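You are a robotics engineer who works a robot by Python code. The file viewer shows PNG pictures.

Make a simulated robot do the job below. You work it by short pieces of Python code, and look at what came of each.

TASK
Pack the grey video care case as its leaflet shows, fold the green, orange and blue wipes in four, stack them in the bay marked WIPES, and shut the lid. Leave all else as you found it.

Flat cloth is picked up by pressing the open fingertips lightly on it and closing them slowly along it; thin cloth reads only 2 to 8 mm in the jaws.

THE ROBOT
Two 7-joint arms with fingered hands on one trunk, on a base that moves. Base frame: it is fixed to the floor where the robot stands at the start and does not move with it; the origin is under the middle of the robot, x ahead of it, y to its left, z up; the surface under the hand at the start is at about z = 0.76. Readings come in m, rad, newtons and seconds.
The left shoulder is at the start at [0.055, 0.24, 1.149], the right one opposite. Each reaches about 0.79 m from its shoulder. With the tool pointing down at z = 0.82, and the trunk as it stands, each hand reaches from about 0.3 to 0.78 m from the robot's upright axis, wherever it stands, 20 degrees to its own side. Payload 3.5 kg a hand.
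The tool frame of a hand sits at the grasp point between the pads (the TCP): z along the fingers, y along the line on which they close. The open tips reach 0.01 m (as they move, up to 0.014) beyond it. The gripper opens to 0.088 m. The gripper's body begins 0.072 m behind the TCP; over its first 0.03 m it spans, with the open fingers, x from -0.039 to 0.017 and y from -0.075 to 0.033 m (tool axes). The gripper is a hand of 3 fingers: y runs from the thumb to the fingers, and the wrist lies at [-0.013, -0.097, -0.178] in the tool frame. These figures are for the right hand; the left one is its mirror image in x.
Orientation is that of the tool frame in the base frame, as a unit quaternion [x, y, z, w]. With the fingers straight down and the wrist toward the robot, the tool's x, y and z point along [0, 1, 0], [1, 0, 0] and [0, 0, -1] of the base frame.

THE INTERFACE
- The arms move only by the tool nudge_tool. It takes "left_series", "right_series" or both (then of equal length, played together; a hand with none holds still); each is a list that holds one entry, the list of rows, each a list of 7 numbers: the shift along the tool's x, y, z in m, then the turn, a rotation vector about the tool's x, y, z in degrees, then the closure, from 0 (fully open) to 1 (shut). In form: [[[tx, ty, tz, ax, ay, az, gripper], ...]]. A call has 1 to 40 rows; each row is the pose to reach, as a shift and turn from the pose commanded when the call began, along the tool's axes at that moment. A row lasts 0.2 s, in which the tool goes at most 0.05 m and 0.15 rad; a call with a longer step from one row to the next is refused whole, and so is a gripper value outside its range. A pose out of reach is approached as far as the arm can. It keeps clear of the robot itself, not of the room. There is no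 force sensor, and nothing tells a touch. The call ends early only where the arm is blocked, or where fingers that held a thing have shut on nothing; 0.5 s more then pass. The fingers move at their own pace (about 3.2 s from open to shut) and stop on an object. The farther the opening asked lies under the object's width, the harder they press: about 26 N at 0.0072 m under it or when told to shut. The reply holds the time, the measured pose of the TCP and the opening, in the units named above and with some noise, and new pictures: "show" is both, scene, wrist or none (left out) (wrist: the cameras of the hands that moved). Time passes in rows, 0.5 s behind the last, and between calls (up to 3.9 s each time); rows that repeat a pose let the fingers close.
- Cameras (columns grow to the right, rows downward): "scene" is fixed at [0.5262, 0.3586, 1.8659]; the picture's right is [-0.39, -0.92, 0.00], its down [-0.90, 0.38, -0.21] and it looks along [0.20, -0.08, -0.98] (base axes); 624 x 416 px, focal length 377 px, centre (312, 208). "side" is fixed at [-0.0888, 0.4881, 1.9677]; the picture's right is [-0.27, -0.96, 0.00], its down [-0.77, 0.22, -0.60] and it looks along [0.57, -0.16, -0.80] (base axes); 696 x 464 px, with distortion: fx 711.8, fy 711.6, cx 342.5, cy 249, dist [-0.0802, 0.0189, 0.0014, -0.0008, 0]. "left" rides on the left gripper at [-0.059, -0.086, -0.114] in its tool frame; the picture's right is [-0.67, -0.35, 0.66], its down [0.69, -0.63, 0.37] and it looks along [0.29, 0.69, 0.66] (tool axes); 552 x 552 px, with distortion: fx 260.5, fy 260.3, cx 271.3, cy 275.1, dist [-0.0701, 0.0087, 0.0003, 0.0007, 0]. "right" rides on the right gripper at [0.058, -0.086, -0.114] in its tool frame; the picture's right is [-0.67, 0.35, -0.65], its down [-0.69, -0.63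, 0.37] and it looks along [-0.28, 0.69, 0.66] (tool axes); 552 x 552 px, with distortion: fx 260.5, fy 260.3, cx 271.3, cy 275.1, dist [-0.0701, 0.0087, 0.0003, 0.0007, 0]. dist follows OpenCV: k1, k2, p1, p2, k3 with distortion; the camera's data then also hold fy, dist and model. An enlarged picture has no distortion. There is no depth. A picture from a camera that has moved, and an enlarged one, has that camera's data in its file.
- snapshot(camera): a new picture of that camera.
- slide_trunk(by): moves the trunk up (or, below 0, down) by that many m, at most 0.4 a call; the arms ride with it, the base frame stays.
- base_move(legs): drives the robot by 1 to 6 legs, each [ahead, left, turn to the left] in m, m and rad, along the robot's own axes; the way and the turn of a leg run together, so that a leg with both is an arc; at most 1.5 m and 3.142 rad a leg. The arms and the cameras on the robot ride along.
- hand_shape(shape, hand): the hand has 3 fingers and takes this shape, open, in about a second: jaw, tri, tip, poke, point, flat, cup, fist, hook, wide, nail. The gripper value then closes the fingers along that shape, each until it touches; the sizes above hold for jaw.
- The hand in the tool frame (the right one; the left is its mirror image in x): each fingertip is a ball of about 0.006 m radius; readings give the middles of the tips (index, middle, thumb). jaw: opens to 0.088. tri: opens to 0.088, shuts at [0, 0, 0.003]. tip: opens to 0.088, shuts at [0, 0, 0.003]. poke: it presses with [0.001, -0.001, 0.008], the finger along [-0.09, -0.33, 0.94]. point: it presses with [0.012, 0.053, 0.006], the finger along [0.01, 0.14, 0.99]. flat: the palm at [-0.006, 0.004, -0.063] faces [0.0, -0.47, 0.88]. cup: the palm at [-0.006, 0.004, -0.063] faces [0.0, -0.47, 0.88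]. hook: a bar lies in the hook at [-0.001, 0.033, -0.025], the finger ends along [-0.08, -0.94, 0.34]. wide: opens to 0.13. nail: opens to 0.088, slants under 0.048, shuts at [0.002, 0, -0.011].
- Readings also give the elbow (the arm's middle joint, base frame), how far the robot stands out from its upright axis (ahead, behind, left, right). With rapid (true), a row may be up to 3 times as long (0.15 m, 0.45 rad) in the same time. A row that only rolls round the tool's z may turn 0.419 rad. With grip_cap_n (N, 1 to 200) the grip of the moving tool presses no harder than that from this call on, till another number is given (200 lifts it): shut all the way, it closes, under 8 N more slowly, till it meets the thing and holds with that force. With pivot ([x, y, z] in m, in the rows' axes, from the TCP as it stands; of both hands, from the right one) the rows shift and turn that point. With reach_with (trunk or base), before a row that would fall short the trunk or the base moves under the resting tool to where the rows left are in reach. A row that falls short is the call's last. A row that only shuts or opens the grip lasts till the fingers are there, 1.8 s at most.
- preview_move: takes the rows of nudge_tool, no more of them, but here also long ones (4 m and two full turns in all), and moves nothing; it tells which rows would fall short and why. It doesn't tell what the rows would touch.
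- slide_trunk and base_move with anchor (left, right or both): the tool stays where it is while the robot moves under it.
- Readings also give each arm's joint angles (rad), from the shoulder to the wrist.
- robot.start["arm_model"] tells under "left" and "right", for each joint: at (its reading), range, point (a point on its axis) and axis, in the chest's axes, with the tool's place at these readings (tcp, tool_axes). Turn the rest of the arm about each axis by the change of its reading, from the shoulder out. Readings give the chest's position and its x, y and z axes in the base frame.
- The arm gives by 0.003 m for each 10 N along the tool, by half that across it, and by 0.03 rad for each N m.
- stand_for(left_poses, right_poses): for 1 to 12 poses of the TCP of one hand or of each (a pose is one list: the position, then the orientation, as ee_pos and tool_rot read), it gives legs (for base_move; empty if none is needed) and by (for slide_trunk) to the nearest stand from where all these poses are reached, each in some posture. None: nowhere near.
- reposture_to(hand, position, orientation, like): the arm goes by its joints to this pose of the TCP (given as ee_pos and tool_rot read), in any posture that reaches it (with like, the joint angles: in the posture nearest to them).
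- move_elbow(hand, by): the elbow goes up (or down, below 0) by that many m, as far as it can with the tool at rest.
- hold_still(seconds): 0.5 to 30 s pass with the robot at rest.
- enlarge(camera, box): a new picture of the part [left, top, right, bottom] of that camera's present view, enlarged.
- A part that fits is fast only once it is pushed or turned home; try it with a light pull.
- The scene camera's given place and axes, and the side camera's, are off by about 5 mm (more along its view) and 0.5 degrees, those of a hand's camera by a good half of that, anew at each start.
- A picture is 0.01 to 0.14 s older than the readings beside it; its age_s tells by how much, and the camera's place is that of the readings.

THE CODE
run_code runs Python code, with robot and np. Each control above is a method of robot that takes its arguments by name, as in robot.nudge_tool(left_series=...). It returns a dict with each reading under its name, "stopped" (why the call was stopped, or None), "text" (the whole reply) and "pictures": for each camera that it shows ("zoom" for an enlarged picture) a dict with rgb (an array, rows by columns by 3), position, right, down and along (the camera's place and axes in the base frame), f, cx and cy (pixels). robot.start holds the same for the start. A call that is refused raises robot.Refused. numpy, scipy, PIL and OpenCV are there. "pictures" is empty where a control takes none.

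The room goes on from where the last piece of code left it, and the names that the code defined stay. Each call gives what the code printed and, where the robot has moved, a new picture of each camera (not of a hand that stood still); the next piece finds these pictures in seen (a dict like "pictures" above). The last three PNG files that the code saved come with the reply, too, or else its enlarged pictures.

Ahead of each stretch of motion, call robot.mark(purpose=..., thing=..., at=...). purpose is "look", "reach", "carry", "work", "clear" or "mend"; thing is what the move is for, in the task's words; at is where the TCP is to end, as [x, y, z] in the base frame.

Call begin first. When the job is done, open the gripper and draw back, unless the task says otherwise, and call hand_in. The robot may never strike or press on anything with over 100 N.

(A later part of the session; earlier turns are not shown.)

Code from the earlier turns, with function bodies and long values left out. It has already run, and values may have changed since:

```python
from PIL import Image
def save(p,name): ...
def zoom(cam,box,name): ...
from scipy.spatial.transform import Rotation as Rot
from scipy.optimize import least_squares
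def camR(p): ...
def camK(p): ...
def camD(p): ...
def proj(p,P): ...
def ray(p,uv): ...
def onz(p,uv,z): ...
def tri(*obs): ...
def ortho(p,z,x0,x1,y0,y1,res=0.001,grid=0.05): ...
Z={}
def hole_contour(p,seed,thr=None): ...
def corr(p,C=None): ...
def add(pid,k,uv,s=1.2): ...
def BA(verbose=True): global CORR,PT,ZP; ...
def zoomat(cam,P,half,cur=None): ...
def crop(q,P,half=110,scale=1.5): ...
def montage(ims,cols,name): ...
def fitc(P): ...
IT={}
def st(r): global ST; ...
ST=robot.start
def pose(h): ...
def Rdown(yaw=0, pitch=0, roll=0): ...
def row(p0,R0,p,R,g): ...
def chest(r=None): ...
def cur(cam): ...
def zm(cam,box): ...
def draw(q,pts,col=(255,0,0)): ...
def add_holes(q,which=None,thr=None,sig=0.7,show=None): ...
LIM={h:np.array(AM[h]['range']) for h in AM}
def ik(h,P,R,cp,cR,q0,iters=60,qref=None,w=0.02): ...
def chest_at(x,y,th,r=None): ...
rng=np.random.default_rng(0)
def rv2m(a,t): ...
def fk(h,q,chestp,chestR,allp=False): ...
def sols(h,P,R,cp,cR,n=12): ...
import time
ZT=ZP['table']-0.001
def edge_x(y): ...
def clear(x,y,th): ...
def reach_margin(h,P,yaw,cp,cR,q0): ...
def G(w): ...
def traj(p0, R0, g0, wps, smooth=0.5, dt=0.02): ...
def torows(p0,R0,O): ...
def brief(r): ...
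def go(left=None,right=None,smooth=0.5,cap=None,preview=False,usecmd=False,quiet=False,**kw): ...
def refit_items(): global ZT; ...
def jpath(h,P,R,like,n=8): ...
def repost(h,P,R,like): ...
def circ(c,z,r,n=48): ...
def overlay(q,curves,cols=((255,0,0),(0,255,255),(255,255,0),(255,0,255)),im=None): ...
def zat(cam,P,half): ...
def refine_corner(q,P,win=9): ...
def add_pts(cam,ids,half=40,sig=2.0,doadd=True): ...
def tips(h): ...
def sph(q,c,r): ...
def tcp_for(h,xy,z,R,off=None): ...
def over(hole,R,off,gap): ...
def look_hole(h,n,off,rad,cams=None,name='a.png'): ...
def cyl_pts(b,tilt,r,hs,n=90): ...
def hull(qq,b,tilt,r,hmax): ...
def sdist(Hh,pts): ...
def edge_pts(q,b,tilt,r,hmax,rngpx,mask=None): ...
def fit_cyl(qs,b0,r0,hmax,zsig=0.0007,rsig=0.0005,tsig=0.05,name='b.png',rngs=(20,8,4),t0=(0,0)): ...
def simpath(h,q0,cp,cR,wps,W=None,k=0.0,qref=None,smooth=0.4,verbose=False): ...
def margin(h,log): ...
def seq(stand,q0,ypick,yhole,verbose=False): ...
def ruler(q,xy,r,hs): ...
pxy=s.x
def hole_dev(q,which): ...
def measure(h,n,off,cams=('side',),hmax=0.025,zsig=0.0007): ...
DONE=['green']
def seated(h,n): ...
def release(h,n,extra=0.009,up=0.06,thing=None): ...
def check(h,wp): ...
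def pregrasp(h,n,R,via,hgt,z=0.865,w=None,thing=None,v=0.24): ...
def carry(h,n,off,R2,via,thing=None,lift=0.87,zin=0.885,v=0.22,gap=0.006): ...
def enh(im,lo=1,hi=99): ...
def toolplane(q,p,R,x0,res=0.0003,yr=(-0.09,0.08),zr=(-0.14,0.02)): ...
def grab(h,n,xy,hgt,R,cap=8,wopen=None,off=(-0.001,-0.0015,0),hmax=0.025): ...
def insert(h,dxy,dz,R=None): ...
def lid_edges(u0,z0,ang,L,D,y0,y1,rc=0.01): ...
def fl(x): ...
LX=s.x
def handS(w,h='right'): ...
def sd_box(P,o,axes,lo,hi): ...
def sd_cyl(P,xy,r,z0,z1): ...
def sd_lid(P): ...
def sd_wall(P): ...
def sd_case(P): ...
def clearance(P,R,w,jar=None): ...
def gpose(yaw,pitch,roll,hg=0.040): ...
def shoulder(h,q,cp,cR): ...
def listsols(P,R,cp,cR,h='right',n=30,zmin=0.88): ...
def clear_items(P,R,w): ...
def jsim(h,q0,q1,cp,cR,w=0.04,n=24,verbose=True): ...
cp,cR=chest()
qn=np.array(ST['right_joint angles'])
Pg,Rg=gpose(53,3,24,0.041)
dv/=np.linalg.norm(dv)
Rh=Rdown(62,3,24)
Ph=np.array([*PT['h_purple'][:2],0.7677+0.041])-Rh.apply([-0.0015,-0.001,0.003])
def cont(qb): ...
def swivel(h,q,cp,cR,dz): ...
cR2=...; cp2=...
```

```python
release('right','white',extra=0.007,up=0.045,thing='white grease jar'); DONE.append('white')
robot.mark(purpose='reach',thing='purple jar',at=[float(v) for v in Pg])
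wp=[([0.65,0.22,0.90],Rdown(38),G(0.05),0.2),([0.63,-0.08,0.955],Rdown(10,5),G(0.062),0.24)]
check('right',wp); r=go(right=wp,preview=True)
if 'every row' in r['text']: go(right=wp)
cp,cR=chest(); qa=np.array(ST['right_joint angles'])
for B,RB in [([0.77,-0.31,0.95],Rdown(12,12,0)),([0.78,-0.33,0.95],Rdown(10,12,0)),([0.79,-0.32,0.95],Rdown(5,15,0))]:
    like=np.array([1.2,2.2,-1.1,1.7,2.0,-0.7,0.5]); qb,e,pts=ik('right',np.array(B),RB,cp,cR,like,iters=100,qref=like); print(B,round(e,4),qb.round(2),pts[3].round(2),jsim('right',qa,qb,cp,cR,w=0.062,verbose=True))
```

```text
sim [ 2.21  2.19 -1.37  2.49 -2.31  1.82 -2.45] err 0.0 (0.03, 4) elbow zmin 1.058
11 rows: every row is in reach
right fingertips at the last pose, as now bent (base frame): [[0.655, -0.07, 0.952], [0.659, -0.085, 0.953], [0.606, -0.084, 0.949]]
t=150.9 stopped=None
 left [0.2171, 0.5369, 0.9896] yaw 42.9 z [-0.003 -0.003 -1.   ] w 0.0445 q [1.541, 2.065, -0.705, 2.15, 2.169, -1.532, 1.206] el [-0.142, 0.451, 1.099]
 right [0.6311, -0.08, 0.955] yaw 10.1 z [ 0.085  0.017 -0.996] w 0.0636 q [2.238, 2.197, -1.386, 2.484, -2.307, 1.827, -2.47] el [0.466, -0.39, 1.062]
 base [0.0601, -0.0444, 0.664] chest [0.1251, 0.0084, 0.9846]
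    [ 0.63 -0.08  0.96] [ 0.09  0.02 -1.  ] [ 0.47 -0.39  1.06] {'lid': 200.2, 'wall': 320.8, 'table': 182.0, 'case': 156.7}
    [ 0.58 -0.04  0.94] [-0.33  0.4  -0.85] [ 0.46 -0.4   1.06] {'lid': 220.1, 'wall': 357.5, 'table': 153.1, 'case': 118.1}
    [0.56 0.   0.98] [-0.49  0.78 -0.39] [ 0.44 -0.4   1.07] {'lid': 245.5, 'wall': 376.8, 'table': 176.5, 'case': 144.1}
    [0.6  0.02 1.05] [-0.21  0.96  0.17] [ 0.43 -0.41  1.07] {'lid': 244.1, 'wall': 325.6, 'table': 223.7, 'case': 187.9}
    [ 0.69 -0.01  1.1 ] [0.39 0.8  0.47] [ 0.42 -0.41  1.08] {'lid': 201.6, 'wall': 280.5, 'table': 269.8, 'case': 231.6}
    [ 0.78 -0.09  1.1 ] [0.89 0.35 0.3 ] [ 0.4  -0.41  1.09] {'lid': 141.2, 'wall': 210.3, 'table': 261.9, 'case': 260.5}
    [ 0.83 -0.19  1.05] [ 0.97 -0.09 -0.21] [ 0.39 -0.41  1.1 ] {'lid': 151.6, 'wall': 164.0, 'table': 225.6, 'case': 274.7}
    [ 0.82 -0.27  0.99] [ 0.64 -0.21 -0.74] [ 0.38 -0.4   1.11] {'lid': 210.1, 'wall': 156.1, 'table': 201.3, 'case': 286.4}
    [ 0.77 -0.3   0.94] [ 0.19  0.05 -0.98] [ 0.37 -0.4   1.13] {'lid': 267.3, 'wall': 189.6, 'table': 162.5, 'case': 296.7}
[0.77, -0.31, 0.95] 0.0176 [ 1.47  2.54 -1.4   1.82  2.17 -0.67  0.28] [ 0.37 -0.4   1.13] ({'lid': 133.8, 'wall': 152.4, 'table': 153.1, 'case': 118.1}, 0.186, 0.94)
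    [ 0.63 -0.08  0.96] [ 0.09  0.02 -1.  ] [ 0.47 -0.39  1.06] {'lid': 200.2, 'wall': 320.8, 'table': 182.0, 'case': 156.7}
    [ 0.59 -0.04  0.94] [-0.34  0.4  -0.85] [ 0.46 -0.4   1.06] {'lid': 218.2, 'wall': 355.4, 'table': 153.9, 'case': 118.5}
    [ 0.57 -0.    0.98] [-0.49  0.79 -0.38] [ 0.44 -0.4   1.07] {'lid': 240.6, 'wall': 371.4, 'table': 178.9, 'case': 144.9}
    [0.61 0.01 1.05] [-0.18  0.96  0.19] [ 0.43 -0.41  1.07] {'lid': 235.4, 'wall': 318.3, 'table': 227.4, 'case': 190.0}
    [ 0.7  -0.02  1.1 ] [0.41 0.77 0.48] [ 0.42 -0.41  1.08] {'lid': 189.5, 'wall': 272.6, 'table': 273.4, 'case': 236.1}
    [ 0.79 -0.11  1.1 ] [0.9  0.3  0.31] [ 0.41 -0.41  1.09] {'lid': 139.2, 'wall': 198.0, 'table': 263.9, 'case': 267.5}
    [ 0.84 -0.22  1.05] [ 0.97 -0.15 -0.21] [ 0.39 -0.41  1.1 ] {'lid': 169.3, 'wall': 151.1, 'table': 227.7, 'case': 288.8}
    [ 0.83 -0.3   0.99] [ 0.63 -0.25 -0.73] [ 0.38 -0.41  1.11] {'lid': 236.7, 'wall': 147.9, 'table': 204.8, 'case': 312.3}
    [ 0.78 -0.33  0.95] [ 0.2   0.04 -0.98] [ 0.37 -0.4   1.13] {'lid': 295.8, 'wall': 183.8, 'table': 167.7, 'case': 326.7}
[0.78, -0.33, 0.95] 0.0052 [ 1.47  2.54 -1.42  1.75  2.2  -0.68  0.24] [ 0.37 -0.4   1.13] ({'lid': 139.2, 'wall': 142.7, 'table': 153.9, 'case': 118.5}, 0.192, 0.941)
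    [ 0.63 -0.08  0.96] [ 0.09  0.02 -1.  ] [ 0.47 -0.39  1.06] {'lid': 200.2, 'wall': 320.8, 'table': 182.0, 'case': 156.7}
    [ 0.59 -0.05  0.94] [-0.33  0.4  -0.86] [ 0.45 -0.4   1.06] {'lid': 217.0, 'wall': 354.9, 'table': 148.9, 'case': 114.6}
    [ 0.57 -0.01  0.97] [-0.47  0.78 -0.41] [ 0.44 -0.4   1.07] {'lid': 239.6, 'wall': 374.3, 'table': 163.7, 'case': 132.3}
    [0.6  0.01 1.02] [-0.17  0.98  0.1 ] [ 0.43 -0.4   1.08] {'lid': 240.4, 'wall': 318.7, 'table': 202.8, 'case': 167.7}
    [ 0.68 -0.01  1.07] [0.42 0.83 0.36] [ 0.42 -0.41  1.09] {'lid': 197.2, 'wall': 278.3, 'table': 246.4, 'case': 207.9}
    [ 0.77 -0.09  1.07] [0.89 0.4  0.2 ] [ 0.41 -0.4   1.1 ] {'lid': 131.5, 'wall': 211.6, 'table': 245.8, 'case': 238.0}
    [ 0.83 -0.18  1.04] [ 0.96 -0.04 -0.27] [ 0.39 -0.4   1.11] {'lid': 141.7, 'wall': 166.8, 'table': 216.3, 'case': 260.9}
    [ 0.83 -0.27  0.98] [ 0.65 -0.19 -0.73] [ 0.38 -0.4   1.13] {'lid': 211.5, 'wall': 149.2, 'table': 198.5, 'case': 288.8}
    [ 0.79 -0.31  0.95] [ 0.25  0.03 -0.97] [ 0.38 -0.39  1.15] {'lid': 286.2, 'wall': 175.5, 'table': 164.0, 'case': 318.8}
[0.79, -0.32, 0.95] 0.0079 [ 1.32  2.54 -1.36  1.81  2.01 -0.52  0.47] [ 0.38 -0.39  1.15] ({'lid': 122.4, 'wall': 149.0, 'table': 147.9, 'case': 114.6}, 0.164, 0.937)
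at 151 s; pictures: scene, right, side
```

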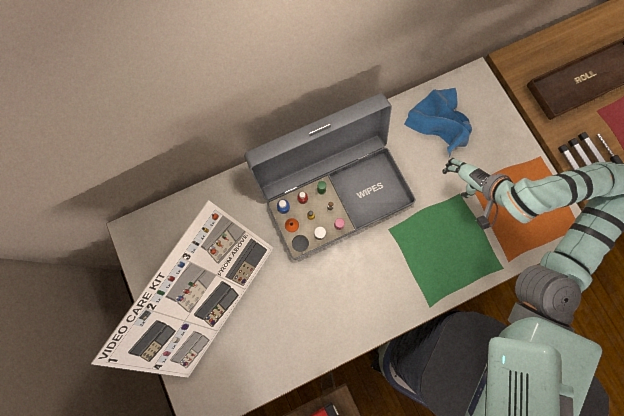

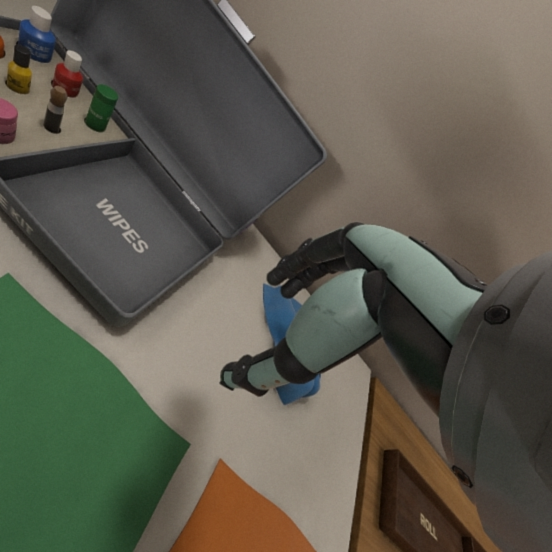

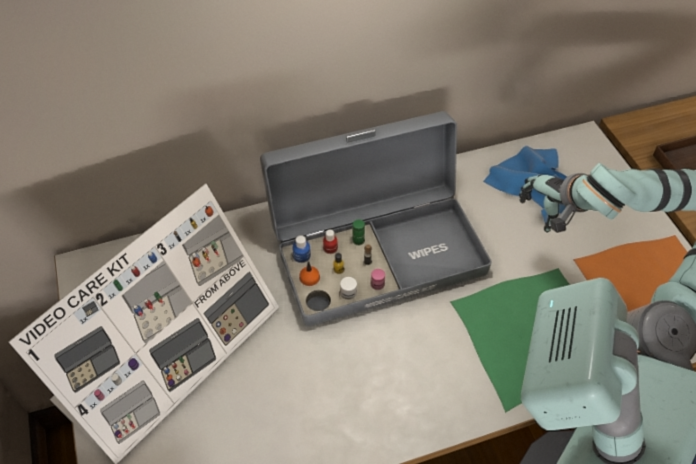

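```python
ST2=(0.077,-0.07,np.radians(55)); cp2,cR2=chest_at(*ST2)
cands=[]
for B,RB in [([0.80,-0.29,0.93],Rdown(5,14,0)),([0.80,-0.28,0.92],Rdown(5,12,8)),([0.79,-0.29,0.92],Rdown(5,10,10)),([0.80,-0.30,0.93],Rdown(0,12,10))]:
    like=np.array([1.0,2.2,-1.05,1.7,2.0,-0.7,0.6]); qb,e,pts=ik('right',np.array(B),RB,cp,cR,like,iters=100,qref=like); js=jsim('right',qa,qb,cp,cR,w=0.062,verbose=False)
    p2,r2=fk('right',qb,cp2,cR2); print(B,round(e,4),qb.round(2),js,p2.round(3),clearance(p2,Rot.from_matrix(r2),0.062)); cands.append((B,RB,qb,e,js))
```

```text
[0.8, -0.29, 0.93] 0.0 [ 1.1   2.51 -1.25  1.84  1.91 -0.4   0.63] ({'lid': 106.2, 'wall': 150.2, 'table': 140.3, 'case': 109.0}, 0.14, 0.93) [ 0.856 -0.089  0.93 ] {'lid': 47.0, 'wall': 99.0, 'table': 148.6, 'case': 137.5}
[0.8, -0.28, 0.92] 0.0 [ 1.28  2.46 -1.36  1.79  2.15 -0.47  0.43] ({'lid': 103.5, 'wall': 141.9, 'table': 139.9, 'case': 112.3}, 0.163, 0.92) [ 0.853 -0.08   0.92 ] {'lid': 39.3, 'wall': 98.7, 'table': 139.9, 'case': 124.7}
[0.79, -0.29, 0.92] 0.0 [ 1.38  2.47 -1.42  1.77  2.26 -0.55  0.34] ({'lid': 111.6, 'wall': 141.4, 'table': 141.1, 'case': 113.9}, 0.174, 0.92) [ 0.847 -0.092  0.92 ] {'lid': 51.3, 'wall': 104.4, 'table': 141.1, 'case': 133.0}
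[0.8, -0.3, 0.93] 0.0 [ 1.29  2.48 -1.37  1.76  2.17 -0.49  0.47] ({'lid': 111.0, 'wall': 139.9, 'table': 145.6, 'case': 112.7}, 0.164, 0.93) [ 0.859 -0.099  0.93 ] {'lid': 61.5, 'wall': 93.7, 'table': 149.9, 'case': 142.4}
at 151 s; pictures: none, as the robot has not moved
```

```python
B,RB,qb,_,_=cands[3]
r=repost('right',B,RB,qb); print(r['text'][:300])
```

```text
t=155.2 stopped=None
 left [0.2172, 0.5365, 0.9897] yaw 42.9 z [-0.003 -0.003 -1.   ] w 0.0445 q [1.541, 2.065, -0.705, 2.15, 2.169, -1.532, 1.206] el [-0.142, 0.452, 1.099]
 right [0.8002, -0.3004, 0.9302] yaw 0.0 z [ 0.203  0.173 -0.964] w 0.0636 q [1.3, 2.491, -1.379, 1.759, 2.19, -0.499, 0.456] el [0.389, -0.385, 1.143]
 base [0.0601, -0.0444, 0.664] chest [0.1253, 0.008, 0.9845]
time: 155.2
left_ee_pos: [0.2172, 0.5365, 0.9897]
left_tool_rot: [0.4, 0.917, -0.002, -0.001]
left_grip_width: 0.0445
left_shape: jaw
left_fingertips: [[-0.0048, 0.0283, 0.0033], [0.0096, 0.028, 0.004], [-0.0001, -0.0296, 0.003]]
left_joint angles: [1.541, 2.065, -0.705, 2.15, 2.169, -1.532, 1.206]
at 155 s; pictures: scene, right, side
```

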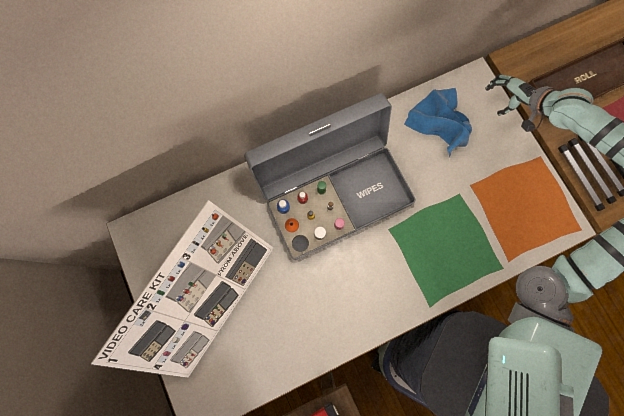

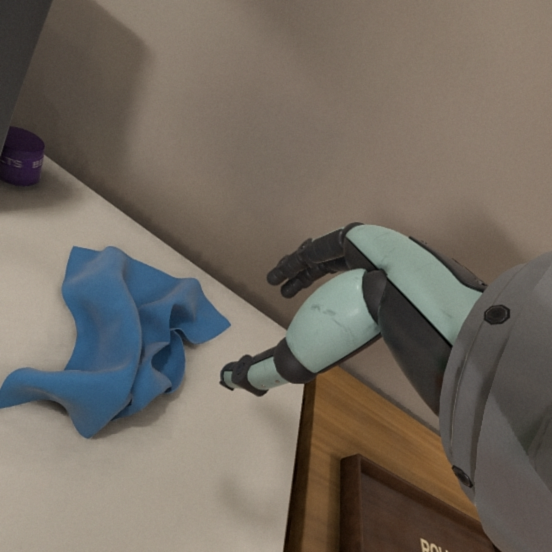

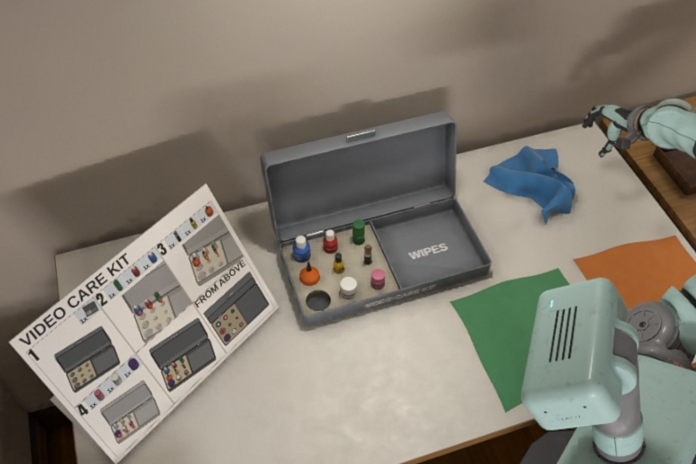

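```python
Z['r_purple3']=zm('right',[0,105,100,205]); Z['r_blue2']=zm('right',[0,220,240,460])
Image.fromarray(overlay(Z['r_purple3'],[circ(pxy,ZT+0.0005,0.0235),circ(pxy,ZT+0.05,0.0235)]+lid_edges(*LX))).save('a.png')
print('other table',tri((corr(cur('scene')),(333,409)),(corr(cur('left')),(528,362))))
bx,by,bt=ST['robot x, y, heading']; dth=ST2[2]-bt; dw=np.array([ST2[0]-bx,ST2[1]-by]); m=bt+dth/2
leg=[float(dw@[np.cos(m),np.sin(m)]),float(dw@[-np.sin(m),np.cos(m)]),float(dth)]; print(leg)
r=robot.base_move(legs=[leg]); st({**ST,**r}); brief(ST); print(clear(*ST['robot x, y, heading']))
```

```text
other table (array([0.233 , 0.4219, 0.818 ]), [0.0001, 0.0001])
[-0.006947968091124868, -0.02987801431495592, 0.2959310885968812]
t=156.8 stopped=None
 left [0.0597, 0.5315, 0.9897] yaw 59.7 z [-0.003 -0.005 -1.   ] w 0.0445 q [1.541, 2.065, -0.705, 2.15, 2.169, -1.532, 1.206] el [-0.259, 0.346, 1.099]
 right [0.8605, -0.1006, 0.9302] yaw 16.9 z [ 0.145  0.226 -0.963] w 0.0636 q [1.3, 2.491, -1.379, 1.758, 2.19, -0.499, 0.456] el [0.4909, -0.301, 1.143]
 base [0.0837, -0.0695, 0.956] chest [0.125, -0.001, 0.9845]
0.01192545410693241
at 157 s; pictures: scene, right, left, side, a.png
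```

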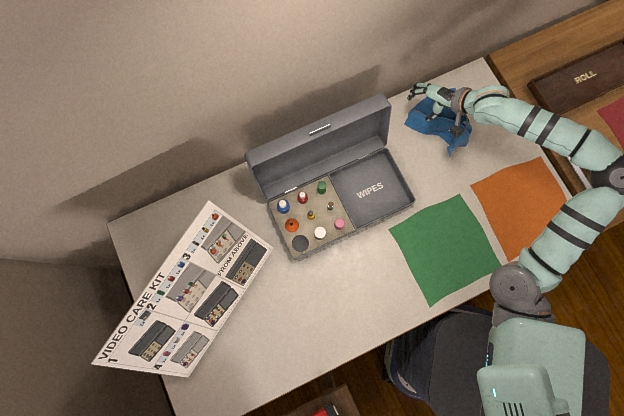

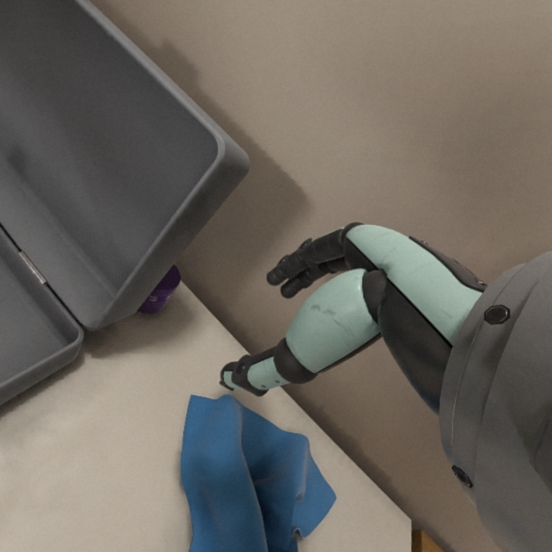

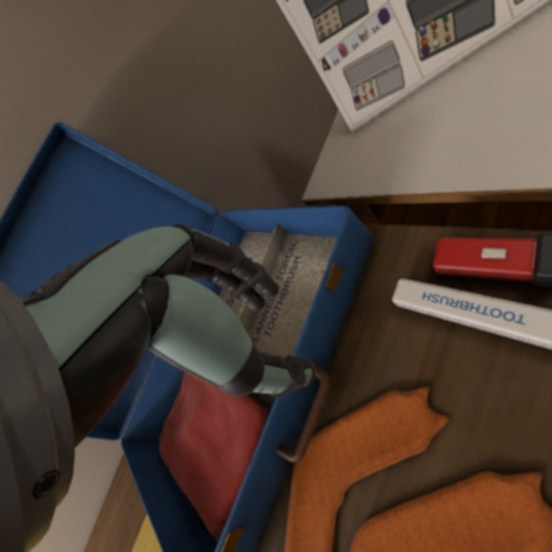

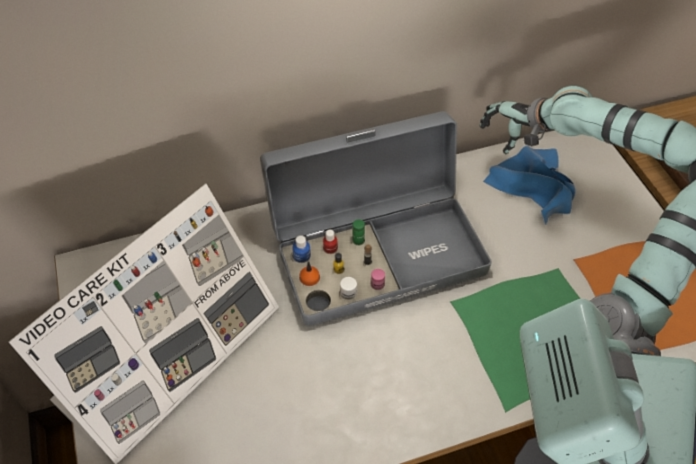

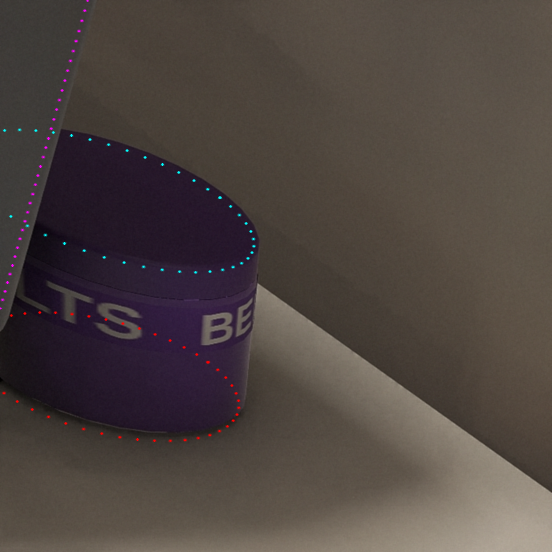

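```python
Z['r_purple4']=zm('right',[100,230,210,340])
Image.fromarray(overlay(Z['r_purple4'],[circ(pxy,ZT+0.0005,0.0235),circ(pxy,ZT+0.05,0.0235)]+lid_edges(*LX))).save('a.png')
q=cur('right'); Image.fromarray(overlay(q,lid_edges(*LX))).save('b.png')
```

```text
at 157 s; pictures: a.png, b.png
```

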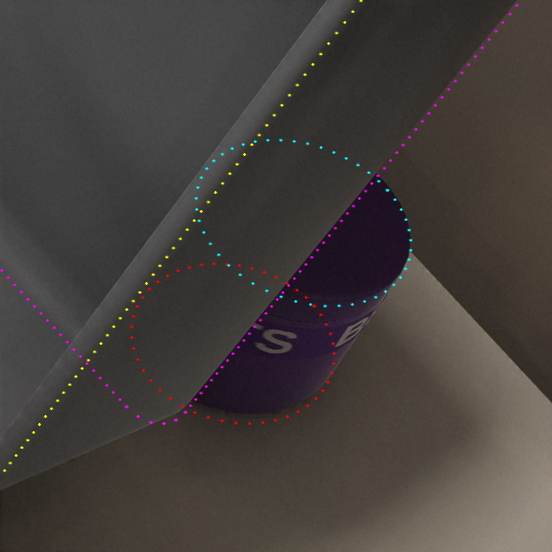

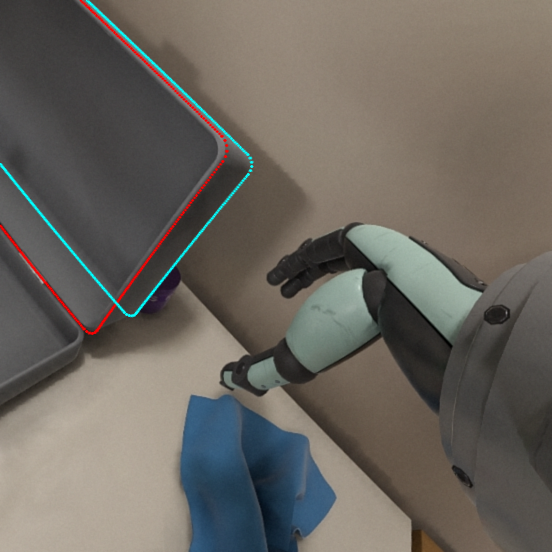

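```python
bot={'r_purple4':[(195,402),(225,412),(255,414),(290,407),(318,390)],'r_purple3':[(2,382),(50,408),(110,427),(170,432),(215,425),(240,412)]}
top={'r_purple4':[(378,176),(398,200),(410,230),(409,260)],'r_purple3':[(65,128),(150,150),(220,190),(252,225),(258,245)]}
def fj(x):
    r=[np.linalg.norm(onz(corr(Z[k]),u,ZT+0.0005)[:2]-x[:2])-0.0232 for k in bot for u in bot[k]]
    r+=[np.linalg.norm(onz(corr(Z[k]),u,ZT+x[2])[:2]-x[:2])-0.0232 for k in top for u in top[k]]
    return np.array(r)*1000
s=least_squares(fj,[0.922,0.01,0.05]); print(s.x,s.fun.round(1)); pxy=s.x[:2]; IT['purple']['xy']=pxy
cp,cR=chest()
Pg,Rg=gpose(53,2,24,0.041); print(Pg,clearance(Pg,Rg,0.062,pxy))
def pathclear(h,wp,w,jar=None,smooth=0.5):
    p0,R0=pose(h); O,T=traj(p0,R0,0,[(a,b,0,v) for a,b,_,v in wp],smooth); cs=[clearance(o[:3],R0*Rot.from_rotvec(o[3:6]),w,jar) for o in O]
    return {k:min(c[k] for c in cs) for k in cs[0]}
Ppre=Pg+dv*0.05
wp=[(Pg+[-0.005,-0.075,0.07],Rg,G(0.064),0.12),(Ppre,Rg,None,0.08)]
print(pathclear('right',wp,0.064,pxy)); q=check('right',wp); print(fk('right',q,cp,cR,True)[2][3]); go(right=wp+[(Pg,Rg,None,0.05)],preview=True)
for dz in (0,-0.03,-0.05,-0.07):
    q1=swivel('right',q,cp,cR,dz); qg,e,l=simpath('right',q1,cp,cR,[(Pg,Rg,0,0.1)])
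    w2=[(Pg+[0,-0.07,0.03],Rg,0,0.2),([0.83,-0.10,0.88],Rg,0,0.2),([0.75,-0.04,0.90],Rg,0,0.2),([0.68,0.2,0.90],Rh,0,0.2),(Ph+[0,0,0.07],Rh,0,0.2),(Ph,Rh,0,0.2)]
    q2,e2,l2=simpath('right',qg,cp,cR,w2); el=np.array([l[1] for l in l2]); print(dz,round(e,4),qg.round(2),round(e2,3),margin('right',l2),el[:,2].min().round(3),q2.round(1),el[-1].round(2))
```

```text
[0.9233 0.0109 0.0504] [ 0.3  0.3  0.1  0.1  0.2  0.1 -0.3 -0.3 -0.7 -0.4  0.8 -1.2 -1.  -0.4  0.5  0.   1.1  0.2  0.1  0.9]
[0.9237 0.0116 0.8074] {'lid': 10.7, 'wall': 11.7, 'table': 32.8, 'case': 61.6, 'jar': 4.8}
{'lid': 25.0, 'wall': 10.2, 'table': 74.4, 'case': 81.1, 'jar': 25.4}
sim [ 1.04  1.58 -0.6   0.48  2.82 -1.66 -0.19] err 0.1096 (0.02, 5) elbow zmin 0.988
[ 0.6454 -0.1629  0.9884]
18 rows: right hand would fall short: row 7, 8, 9, 10, 11, 12, 13, 14, 15, 16, 17, 18 (row 7: joint 3, 5 at its end (1 is at the shoulder); short by 0.007 m and 0.052 rad; another posture of the arm reaches the last pose; with reach_with the robot looks for a place from which the rows are in reach)
right fingertips at the last pose, as now bent (base frame): [[0.94, 0.044, 0.807], [0.951, 0.037, 0.801], [0.9, -0.017, 0.803]]
0 0.0 [ 0.96  1.54 -0.61  0.58  2.79 -1.49 -0.25] 0.006 (0.02, 5) 0.973 [-1.   2.5  1.1  1.4  2.5 -0.4  0.3] [ 0.61 -0.05  1.07]
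-0.03 0.0 [ 0.88  1.32  0.26  0.57  2.1  -1.77 -0.04] 0.0 (0.46, 5) 0.905 [ 1.1  1.2 -0.5  1.6  1.7 -1.2  0.9] [ 0.64 -0.07  0.91]
-0.05 0.0 [ 1.05  1.13  0.88  0.58  1.49 -2.07  0.03] 0.0 (0.26, 6) 0.786 [ 1.   0.5  0.2  1.6  1.4 -2.   0.9] [0.56 0.02 0.79]
-0.07 0.0 [ 1.05  1.13  0.88  0.58  1.49 -2.07  0.03] 0.0 (0.26, 6) 0.786 [ 1.   0.5  0.2  1.6  1.4 -2.   0.9] [0.56 0.02 0.79]
at 157 s; pictures: scene, side
```

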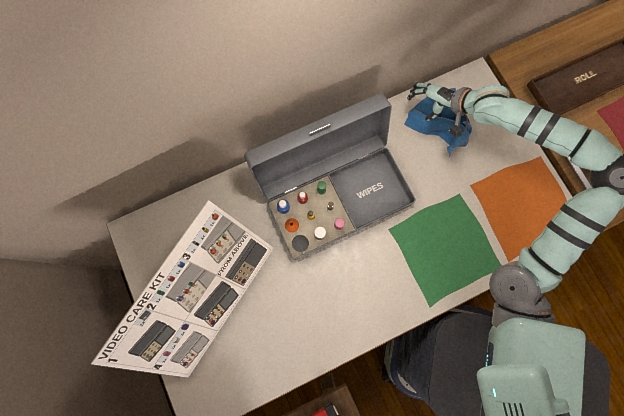

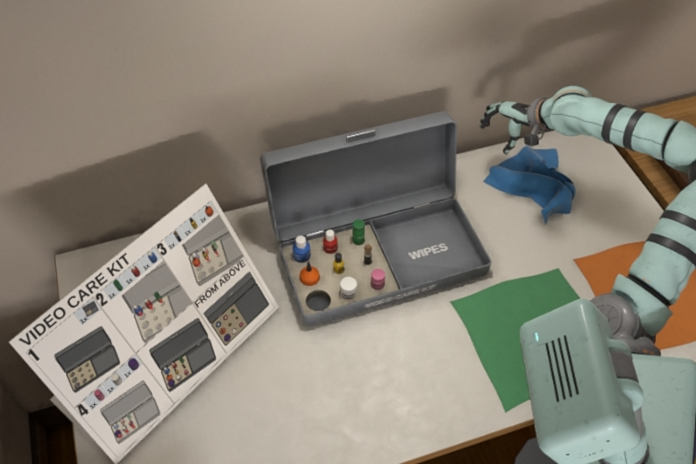

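```python
qa=np.array(ST['right_joint angles'])
for Papp,Rapp in [(Pg+[-0.012,-0.085,0.075],Rg),(Pg+[-0.02,-0.09,0.08],Rdown(50,2,22))]:
    like=np.array([0.75,1.35,0.3,0.6,2.1,-1.8,0.0]); qb,e,pts=ik('right',Papp,Rapp,cp,cR,like,iters=100,qref=like); print(round(e,4),qb.round(2),pts[3].round(3)); print(jsim('right',qa,qb,cp,cR,w=0.064))
    qg,e,l=simpath('right',qb,cp,cR,[(Pg+[-0.002,-0.06,0.065],Rg,0,0.1),(Ppre,Rg,0,0.1),(Pg,Rg,0,0.1)]); print(round(e,4),qg.round(2),margin('right',l))
```

```text
0.0 [ 0.74  1.5   0.41  0.54  2.3  -2.02  0.06] [ 0.638 -0.19   0.971]
    [ 0.86 -0.1   0.93] [ 0.15  0.23 -0.96] [ 0.49 -0.3   1.14] {'lid': 66.7, 'wall': 92.8, 'table': 152.2, 'case': 147.6}
    [ 0.89 -0.06  0.97] [ 0.17  0.14 -0.98] [ 0.52 -0.28  1.14] {'lid': 22.7, 'wall': 67.2, 'table': 186.5, 'case': 161.1}
    [ 0.9  -0.03  1.  ] [ 0.18  0.09 -0.98] [ 0.55 -0.26  1.13] {'lid': 20.7, 'wall': 50.8, 'table': 215.9, 'case': 183.7}
    [ 0.91 -0.01  1.02] [ 0.18  0.08 -0.98] [ 0.58 -0.24  1.11] {'lid': 17.8, 'wall': 40.3, 'table': 237.1, 'case': 204.6}
    [0.92 0.   1.02] [ 0.14  0.09 -0.99] [ 0.6  -0.22  1.09] {'lid': 25.8, 'wall': 32.4, 'table': 246.2, 'case': 215.4}
    [ 0.93 -0.    1.02] [ 0.07  0.11 -0.99] [ 0.62 -0.21  1.07] {'lid': 23.5, 'wall': 25.6, 'table': 239.7, 'case': 211.4}
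    [ 0.93 -0.02  0.99] [-0.03  0.15 -0.99] [ 0.63 -0.2   1.04] {'lid': 24.9, 'wall': 21.1, 'table': 214.6, 'case': 191.2}
    [ 0.93 -0.04  0.94] [-0.16  0.21 -0.96] [ 0.64 -0.19  1.  ] {'lid': 20.9, 'wall': 20.7, 'table': 170.3, 'case': 157.7}
    [ 0.91 -0.07  0.88] [-0.31  0.27 -0.91] [ 0.64 -0.19  0.97] {'lid': 30.7, 'wall': 27.5, 'table': 107.8, 'case': 121.6}
({'lid': 11.0, 'wall': 20.7, 'table': 107.8, 'case': 121.6}, 0.152, 0.882)
0.0 [ 0.88  1.32  0.26  0.57  2.1  -1.77 -0.04] (0.43, 4)
0.0 [ 0.46  1.48  0.63  0.77  2.28 -1.93  0.16] [ 0.625 -0.222  0.955]
    [ 0.86 -0.1   0.93] [ 0.15  0.23 -0.96] [ 0.49 -0.3   1.14] {'lid': 66.7, 'wall': 92.8, 'table': 152.2, 'case': 147.6}
    [ 0.88 -0.05  0.96] [ 0.15  0.14 -0.98] [ 0.53 -0.28  1.14] {'lid': 8.7, 'wall': 73.7, 'table': 180.3, 'case': 150.6}
    [ 0.89 -0.01  0.98] [ 0.15  0.09 -0.98] [ 0.56 -0.25  1.13] {'lid': 1.1, 'wall': 64.2, 'table': 201.6, 'case': 164.7}
    [0.89 0.03 0.99] [ 0.14  0.07 -0.99] [ 0.58 -0.24  1.11] {'lid': 7.1, 'wall': 59.8, 'table': 215.8, 'case': 179.5}
    [0.89 0.04 1.  ] [ 0.1   0.08 -0.99] [ 0.6  -0.22  1.09] {'lid': 3.3, 'wall': 55.9, 'table': 221.5, 'case': 186.2}
    [0.9  0.04 0.99] [ 0.04  0.1  -0.99] [ 0.62 -0.21  1.06] {'lid': -4.6, 'wall': 50.0, 'table': 216.2, 'case': 182.3}
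    [0.91 0.02 0.97] [-0.05  0.14 -0.99] [ 0.63 -0.21  1.03] {'lid': -9.5, 'wall': 43.0, 'table': 197.3, 'case': 165.6}
    [ 0.91 -0.03  0.94] [-0.16  0.2  -0.97] [ 0.63 -0.21  0.99] {'lid': 3.5, 'wall': 36.7, 'table': 163.0, 'case': 139.1}
    [ 0.9  -0.08  0.89] [-0.27  0.27 -0.93] [ 0.63 -0.22  0.95] {'lid': 30.7, 'wall': 38.2, 'table': 113.1, 'case': 122.6}
({'lid': -11.2, 'wall': 35.8, 'table': 113.1, 'case': 122.6}, 0.162, 0.887)
0.0 [ 0.88  1.31  0.28  0.57  2.08 -1.78 -0.03] (0.43, 4)
at 157 s; pictures: none, as the robot has not moved
```

```python
for Pm,Rm in [(Pg+[0.0,-0.08,0.07],Rdown(30,2,20)),(Pg+[0.0,-0.08,0.07],Rdown(38,2,24)),(Pg+[0.0,-0.08,0.07],Rdown(30,0,24)),(Pg+[0.005,-0.08,0.06],Rdown(35,0,20))]:
    q,e,l=simpath('right',qa,cp,cR,[(Pm,Rm,0,0.1)]); el=fk('right',q,cp,cR,True)[2][3]; print(round(e,4),q.round(2),margin('right',l),el.round(3),clearance(Pm,Rm,0.064))
    for dz in (-0.06,-0.08,-0.10):
        q1=swivel('right',q,cp,cR,dz); qg,e,l=simpath('right',q1,cp,cR,[(Pg+[-0.002,-0.06,0.065],Rg,0,0.1),(Ppre,Rg,0,0.1),(Pg,Rg,0,0.1)]); print('    ',dz,q1.round(2),round(e,4),qg.round(2),margin('right',l))
```

```text
0.0013 [ 1.67  2.05 -1.71  1.1   2.84 -0.98 -0.09] (0.02, 5) [ 0.593 -0.248  1.07 ] {'lid': 53.3, 'wall': 20.6, 'table': 103.3, 'case': 109.1}
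     -0.06 [ 2.94  2.19 -2.47  1.05  2.29 -1.23  0.19] 0.0942 [ 0.95  1.53 -0.58  0.58  2.78 -1.49 -0.24] (0.02, 1)
     -0.08 [ 2.94  2.19 -2.47  1.05  2.3  -1.23  0.19] 0.0941 [ 0.95  1.53 -0.58  0.58  2.78 -1.49 -0.24] (0.02, 1)
     -0.1 [ 2.94  2.19 -2.47  1.05  2.3  -1.23  0.19] 0.0941 [ 0.95  1.53 -0.58  0.58  2.78 -1.49 -0.24] (0.02, 1)
0.0545 [ 2.25  1.94 -2.31  0.83  2.84 -1.26 -0.25] (0.02, 5) [ 0.611 -0.223  1.06 ] {'lid': 48.2, 'wall': 20.6, 'table': 102.8, 'case': 113.2}
     -0.06 [ 2.49  1.94 -2.54  0.81  2.83 -1.26 -0.25] 0.074 [ 0.94  1.53 -0.56  0.58  2.76 -1.5  -0.23] (0.02, 5)
     -0.08 [ 2.49  1.94 -2.54  0.81  2.83 -1.26 -0.25] 0.074 [ 0.94  1.53 -0.56  0.58  2.76 -1.5  -0.23] (0.02, 5)
     -0.1 [ 2.49  1.94 -2.54  0.81  2.83 -1.26 -0.25] 0.074 [ 0.94  1.53 -0.56  0.58  2.76 -1.5  -0.23] (0.02, 5)
0.0155 [ 1.88  2.01 -1.91  1.    2.84 -1.09 -0.07] (0.02, 5) [ 0.6   -0.24   1.063] {'lid': 53.4, 'wall': 19.2, 'table': 101.5, 'case': 109.8}
     -0.06 [ 2.81  2.09 -2.54  0.95  2.52 -1.21  0.08] 0.0895 [ 0.95  1.53 -0.58  0.58  2.77 -1.49 -0.24] (0.02, 3)
     -0.08 [ 2.81  2.09 -2.54  0.95  2.52 -1.21  0.08] 0.0895 [ 0.95  1.53 -0.58  0.58  2.77 -1.49 -0.24] (0.02, 3)
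     -0.1 [ 2.81  2.09 -2.54  0.95  2.52 -1.21  0.08] 0.0895 [ 0.95  1.53 -0.58  0.58  2.77 -1.49 -0.24] (0.02, 3)
0.0248 [ 1.87  1.96 -1.94  0.93  2.84 -1.13 -0.18] (0.02, 5) [ 0.609 -0.227  1.061] {'lid': 56.9, 'wall': 15.4, 'table': 92.0, 'case': 109.3}
     -0.06 [ 2.54  1.97 -2.54  0.89  2.76 -1.15 -0.16] 0.0842 [ 0.95  1.53 -0.58  0.58  2.77 -1.49 -0.24] (0.02, 3)
     -0.08 [ 2.54  1.97 -2.54  0.89  2.76 -1.15 -0.16] 0.0842 [ 0.95  1.53 -0.58  0.58  2.77 -1.49 -0.24] (0.02, 3)
     -0.1 [ 2.54  1.97 -2.54  0.89  2.76 -1.15 -0.16] 0.0842 [ 0.95  1.53 -0.58  0.58  2.77 -1.49 -0.24] (0.02, 3)
at 157 s; pictures: none, as the robot has not moved
```

```python
def manifold(h,q0,cp,cR,step=0.03,every=8):
    P,R=fk(h,q0,cp,cR); lo,hi=LIM[h].T; res=[]
    for sg in (1,-1):
        q=np.array(q0,float); prev=None; out=[]
        for it in range(250):
            p,r,pts,ax=fk(h,q,cp,cR,True); J=np.vstack([np.cross(ax,p-pts).T,0.3*ax.T]); n=np.linalg.svd(J)[2][-1]
            n=n*(np.sign(n[2])*sg if prev is None else np.sign(n@prev)); prev=n; q2=q+step*n
            if (q2<lo+0.03).any() or (q2>hi-0.03).any(): out.append((q.copy(),pts[3].copy(),'lim')); break
            q,_,_=ik(h,P,R,cp,cR,q2,iters=3)
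            if it%every==0: out.append((q.copy(),pts[3].copy(),''))
        res.append(out)
    return res[1][::-1]+res[0]
print('here')
for q,el,f in manifold('right',qa,cp,cR,every=12): print('  ',q.round(2),el.round(3),f)
for Pm,Rm in [(Pg+[0.012,-0.08,0.07],Rdown(12,0,10)),(Pg+[0.01,-0.08,0.07],Rdown(20,-3,20))]:
    q,e,l=simpath('right',qa,cp,cR,[(Pm,Rm,0,0.1)]); print(round(e,4),q.round(2),margin('right',l),fk('right',q,cp,cR,True)[2][3].round(3),clearance(Pm,Rm,0.064))
    for q,el,f in manifold('right',q,cp,cR,every=14): print('  ',q.round(2),el.round(3),f)
```

```text
here
   [ 2.61  2.53 -1.87  1.75  1.69 -1.33  0.82] [ 0.526 -0.328  0.969] lim
   [ 2.37  2.5  -1.79  1.76  1.74 -1.17  0.79] [ 0.517 -0.337  1.006] 
   [ 2.1   2.48 -1.69  1.76  1.81 -0.98  0.75] [ 0.508 -0.338  1.045] 
   [ 1.82  2.47 -1.58  1.76  1.89 -0.81  0.69] [ 0.501 -0.331  1.081] 
   [ 1.55  2.47 -1.47  1.76  2.01 -0.65  0.6 ] [ 0.496 -0.318  1.115] 
   [ 1.32  2.49 -1.39  1.76  2.17 -0.51  0.47] [ 0.493 -0.302  1.143] 
   [ 1.28  2.49 -1.37  1.76  2.21 -0.49  0.44] [ 0.493 -0.302  1.143] 
   [ 1.1   2.51 -1.31  1.75  2.42 -0.39  0.25] [ 0.491 -0.284  1.164] 
   [ 0.97  2.54 -1.27  1.75  2.67 -0.33  0.04] [ 0.491 -0.269  1.178] 
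   [ 0.97  2.54 -1.27  1.75  2.67 -0.33  0.04] [ 0.491 -0.268  1.179] lim
0.0 [ 1.2   2.08 -1.22  1.28  2.24 -0.84  0.59] (0.09, 2) [ 0.588 -0.243  1.089] {'lid': 41.8, 'wall': 10.1, 'table': 103.4, 'case': 108.1}
   [ 2.92  2.19 -2.43  1.24  1.79 -1.23  0.77] [ 0.595 -0.258  1.013] lim
   [ 2.85  2.17 -2.4   1.25  1.81 -1.2   0.76] [ 0.594 -0.259  1.022] 
   [ 2.52  2.11 -2.21  1.27  1.92 -1.08  0.73] [ 0.592 -0.258  1.044] 
   [ 2.19  2.08 -1.98  1.28  2.   -1.    0.7 ] [ 0.591 -0.255  1.058] 
   [ 1.86  2.07 -1.73  1.29  2.07 -0.95  0.67] [ 0.59  -0.252  1.069] 
   [ 1.54  2.07 -1.48  1.29  2.15 -0.9   0.64] [ 0.589 -0.248  1.079] 
   [ 1.22  2.08 -1.23  1.28  2.23 -0.84  0.6 ] [ 0.588 -0.243  1.089] 
   [ 1.18  2.08 -1.2   1.28  2.25 -0.84  0.59] [ 0.588 -0.243  1.089] 
   [ 0.86  2.1  -0.97  1.27  2.36 -0.78  0.52] [ 0.587 -0.235  1.1  ] 
   [ 0.55  2.15 -0.79  1.25  2.53 -0.71  0.42] [ 0.585 -0.223  1.114] 
   [ 0.29  2.22 -0.68  1.24  2.77 -0.64  0.26] [ 0.584 -0.205  1.129] 
   [ 0.26  2.23 -0.67  1.24  2.81 -0.63  0.23] [ 0.583 -0.2    1.132] lim
0.0 [ 1.48  2.02 -1.51  1.08  2.69 -0.99  0.21] (0.1, 2) [ 0.599 -0.238  1.072] {'lid': 58.6, 'wall': 9.2, 'table': 100.0, 'case': 111.5}
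   [ 2.89  2.11 -2.53  1.03  2.27 -1.18  0.4 ] [ 0.6   -0.248  1.03 ] lim
   [ 2.8   2.09 -2.48  1.04  2.31 -1.15  0.38] [ 0.6   -0.247  1.037] 
   [ 2.47  2.05 -2.28  1.05  2.44 -1.08  0.33] [ 0.599 -0.245  1.052] 
   [ 2.14  2.03 -2.04  1.07  2.53 -1.04  0.28] [ 0.599 -0.243  1.06 ] 
   [ 1.82  2.02 -1.78  1.08  2.61 -1.01  0.25] [ 0.599 -0.241  1.067] 
   [ 1.5   2.02 -1.53  1.08  2.68 -0.99  0.22] [ 0.599 -0.238  1.072] 
   [ 1.46  2.02 -1.49  1.08  2.7  -0.98  0.21] [ 0.599 -0.238  1.072] 
   [ 1.14  2.02 -1.23  1.07  2.78 -0.96  0.17] [ 0.598 -0.235  1.077] 
   [ 0.98  2.03 -1.1   1.07  2.83 -0.95  0.15] [ 0.598 -0.233  1.08 ] lim
at 157 s; pictures: none, as the robot has not moved
```

```python
def quicksim(h,q0,cp,cR,wps,step=0.015):
    q=np.array(q0,float); p0,r0=fk(h,q,cp,cR); R0=Rot.from_matrix(r0); lo,hi=LIM[h].T; mm=9; Ls=0; poses=[]
    for P,R in wps:
        rv=(R0.inv()*R).as_rotvec(); n=int(max(np.linalg.norm(P-p0)/step,np.linalg.norm(rv)/0.06))+1; Ls+=np.linalg.norm(P-p0)+0.1*np.linalg.norm(rv)
        for s in np.linspace(0,1,n+1)[1:]:
            Pt=p0+(P-p0)*s; Rt_=R0*Rot.from_rotvec(rv*s); Rt=Rt_.as_matrix(); poses.append((Pt,Rt_))
            for it in range(2):
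                p,r,pts,ax=fk(h,q,cp,cR,True); M=Rt@r.T; e=np.r_[Pt-p,0.15*np.array([M[2,1]-M[1,2],M[0,2]-M[2,0],M[1,0]-M[0,1]])]
                J=np.vstack([np.cross(ax,p-pts).T,0.3*ax.T]); q=q+J.T@np.linalg.solve(J@J.T+1e-5*np.eye(6),e)
            mm=min(mm,float(np.minimum(q-lo,hi-q).min()))
            if q[3]<0.3: return q,-1,Ls,poses
        p0,R0=P,R
    return q,mm,Ls,poses
t=time.time(); found=[]
while time.time()-t<40:
    P1=np.array([rng.uniform(0.89,0.95),rng.uniform(-0.13,-0.05),rng.uniform(0.82,1.0)]); a1=(rng.uniform(-10,50),rng.uniform(-30,10),rng.uniform(-10,45)); R1=Rdown(*a1)
    c=clearance(P1,R1,0.064,pxy)
    if min(c.values())<10: continue
    q,mm,Ls,poses=quicksim('right',qa,cp,cR,[(P1,R1)])
    if mm<0.03: continue
    found.append((q[3],P1,a1,q,mm,Ls))
found.sort(key=lambda f:f[0])
for f in found[:12]: print(f[1].round(3),np.round(f[2]),f[3].round(2),round(f[4],2),round(f[5],3))
print(len(found))
```

```text
[ 0.922 -0.127  0.942] [  3. -26.  11.] [ 1.64  1.65 -0.75  0.3   2.1  -2.13  0.82] 0.11 0.138
[ 0.919 -0.08   0.978] [ 23. -20.  14.] [ 1.82  1.6  -0.73  0.3   2.07 -2.17  0.58] 0.12 0.135
[ 0.922 -0.052  0.95 ] [ 47. -22.   2.] [ 1.83  1.51 -0.9   0.3   2.11 -2.12  0.13] 0.12 0.163
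[ 0.919 -0.094  0.953] [ 33. -28.  13.] [ 1.89  1.62 -0.45  0.3   1.89 -2.52  0.62] 0.12 0.139
[ 0.908 -0.123  0.962] [ 12. -29.  -1.] [ 1.78  1.57 -0.62  0.31  1.8  -2.32  0.69] 0.1 0.134
[ 0.924 -0.118  0.936] [ 22. -25.   3.] [ 1.7   1.6  -0.83  0.31  2.04 -2.1   0.43] 0.11 0.132
[ 0.915 -0.103  0.981] [ 38. -12.  15.] [ 1.81  1.69 -0.92  0.31  2.38 -2.12  0.27] 0.12 0.131
[ 0.927 -0.076  0.969] [ 49. -22.   0.] [ 1.9   1.54 -0.76  0.31  1.97 -2.25  0.11] 0.11 0.165
[ 0.91  -0.08   0.938] [ 44. -18.  15.] [ 1.73  1.63 -1.08  0.31  2.54 -2.1   0.21] 0.12 0.126
[ 0.918 -0.114  0.925] [  4. -30.  28.] [ 1.51  1.72 -1.09  0.31  2.7  -2.    0.88] 0.08 0.143
[ 0.919 -0.099  0.928] [ 21. -23.  17.] [ 1.63  1.65 -1.    0.31  2.44 -2.04  0.54] 0.12 0.122
[ 0.917 -0.117  0.989] [ 32. -16.  22.] [ 1.88  1.72 -0.67  0.31  2.24 -2.35  0.55] 0.12 0.139
6528
at 157 s; pictures: none, as the robot has not moved
```

```python
P2=Pg+[-0.002,-0.055,0.06]; good=[]
for f in found:
    if not 0.38<f[0]<0.7: continue
    q,mm,Ls,poses=quicksim('right',qa,cp,cR,[(f[1],Rdown(*f[2])),(P2,Rg),(Ppre,Rg),(Pg,Rg)])
    if mm>0.06: good.append((Ls,mm,f[1],f[2],q,poses))
good.sort(key=lambda g_:g_[0]); print(len(good))
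for g_ in good[:10]:
    cs=[clearance(a,b,0.064,pxy) for a,b in g_[5][:-4]]
    print(round(g_[0],3),round(g_[1],2),g_[2].round(3),np.round(g_[3]),g_[4].round(2),{k:min(c[k] for c in cs) for k in ('lid','wall')})
```

```text
131
0.378 0.11 [ 0.9   -0.054  0.936] [ 17. -29.   3.] [ 0.9   1.49 -0.37  0.57  2.62 -1.54 -0.19] {'lid': 21.3, 'wall': 10.2}
0.378 0.11 [ 0.917 -0.062  0.894] [ -0. -28.   0.] [ 0.9   1.5  -0.4   0.57  2.64 -1.53 -0.19] {'lid': 25.0, 'wall': 10.2}
0.381 0.11 [ 0.927 -0.065  0.907] [  3. -25.  -0.] [ 0.9   1.49 -0.35  0.57  2.61 -1.55 -0.18] {'lid': 25.0, 'wall': 10.2}
0.382 0.11 [ 0.924 -0.072  0.949] [ 16. -21.   2.] [ 0.9   1.5  -0.4   0.57  2.65 -1.53 -0.2 ] {'lid': 25.0, 'wall': 10.2}
0.391 0.11 [ 0.925 -0.097  0.921] [  7. -26.  -1.] [ 0.9   1.5  -0.4   0.57  2.65 -1.53 -0.2 ] {'lid': 25.0, 'wall': 10.2}
0.392 0.09 [ 0.926 -0.061  0.894] [ -5. -27.   5.] [ 0.91  1.5  -0.43  0.57  2.67 -1.53 -0.2 ] {'lid': 25.0, 'wall': 10.2}
0.394 0.1 [ 0.922 -0.071  0.945] [ 32. -26.  -8.] [ 0.91  1.5  -0.41  0.57  2.66 -1.53 -0.2 ] {'lid': 22.8, 'wall': 10.2}
0.395 0.11 [ 0.923 -0.07   0.896] [ -6. -28.   1.] [ 0.89  1.49 -0.35  0.57  2.61 -1.55 -0.18] {'lid': 25.0, 'wall': 10.2}
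0.397 0.07 [ 0.925 -0.112  0.926] [ 18. -26.  -5.] [ 0.92  1.51 -0.46  0.57  2.69 -1.52 -0.21] {'lid': 25.0, 'wall': 10.2}
0.397 0.11 [ 0.916 -0.071  0.95 ] [ 11. -26.   0.] [ 0.87  1.45 -0.22  0.57  2.5  -1.59 -0.15] {'lid': 25.0, 'wall': 10.2}
at 157 s; pictures: none, as the robot has not moved
```

```python
P2=Pg+[-0.004,-0.045,0.055]
wp=[(np.array([0.922,-0.072,0.935]),Rdown(14,-26,2),G(0.064),0.12),(np.array([0.922,-0.068,0.925]),Rdown(20,-24,4),None,('t',0.3)),(P2,Rg,None,0.08)]
print(pathclear('right',wp,0.064,pxy)); check('right',wp); r=go(right=wp+[(Ppre,Rg,None,0.05),(Pg,Rg,None,0.05)],preview=True)
if 'every row' in r['text']:
    go(right=wp); p,R=pose('right'); print(clearance(p,R,0.064,pxy),P2)
    Z['r_purple5']=zat('right',[*pxy,0.80],90)
    Image.fromarray(overlay(Z['r_purple5'],[circ(pxy,ZT+0.0005,0.0235),circ(pxy,ZT+0.05,0.0235)]+lid_edges(*LX))).save('a.png')
```

```text
{'lid': 27.6, 'wall': 15.7, 'table': 87.8, 'case': 90.5, 'jar': 38.4}
sim [ 0.89  1.63 -0.45  0.55  2.83 -1.67 -0.16] err 0.0 (0.04, 5) elbow zmin 0.994
24 rows: every row is in reach
right fingertips at the last pose, as now bent (base frame): [[0.94, 0.044, 0.807], [0.951, 0.037, 0.801], [0.9, -0.017, 0.803]]
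t=161.0 stopped=None
 left [0.0603, 0.5311, 0.99] yaw 59.7 z [-0.003 -0.005 -1.   ] w 0.0445 q [1.541, 2.066, -0.705, 2.152, 2.171, -1.532, 1.206] el [-0.259, 0.345, 1.099]
 right [0.9196, -0.0337, 0.8618] yaw 52.8 z [-0.307  0.271 -0.912] w 0.0659 q [0.789, 1.583, -0.133, 0.565, 2.634, -1.737, -0.082] el [0.6369, -0.186, 0.983]
 base [0.0837, -0.0695, 0.956] chest [0.1258, -0.0008, 0.9845]
{'lid': 28.0, 'wall': 17.8, 'table': 87.1, 'case': 90.2, 'jar': 37.7} [ 0.9197 -0.0334  0.8624]
at 161 s; pictures: scene, right, side, a.png
```

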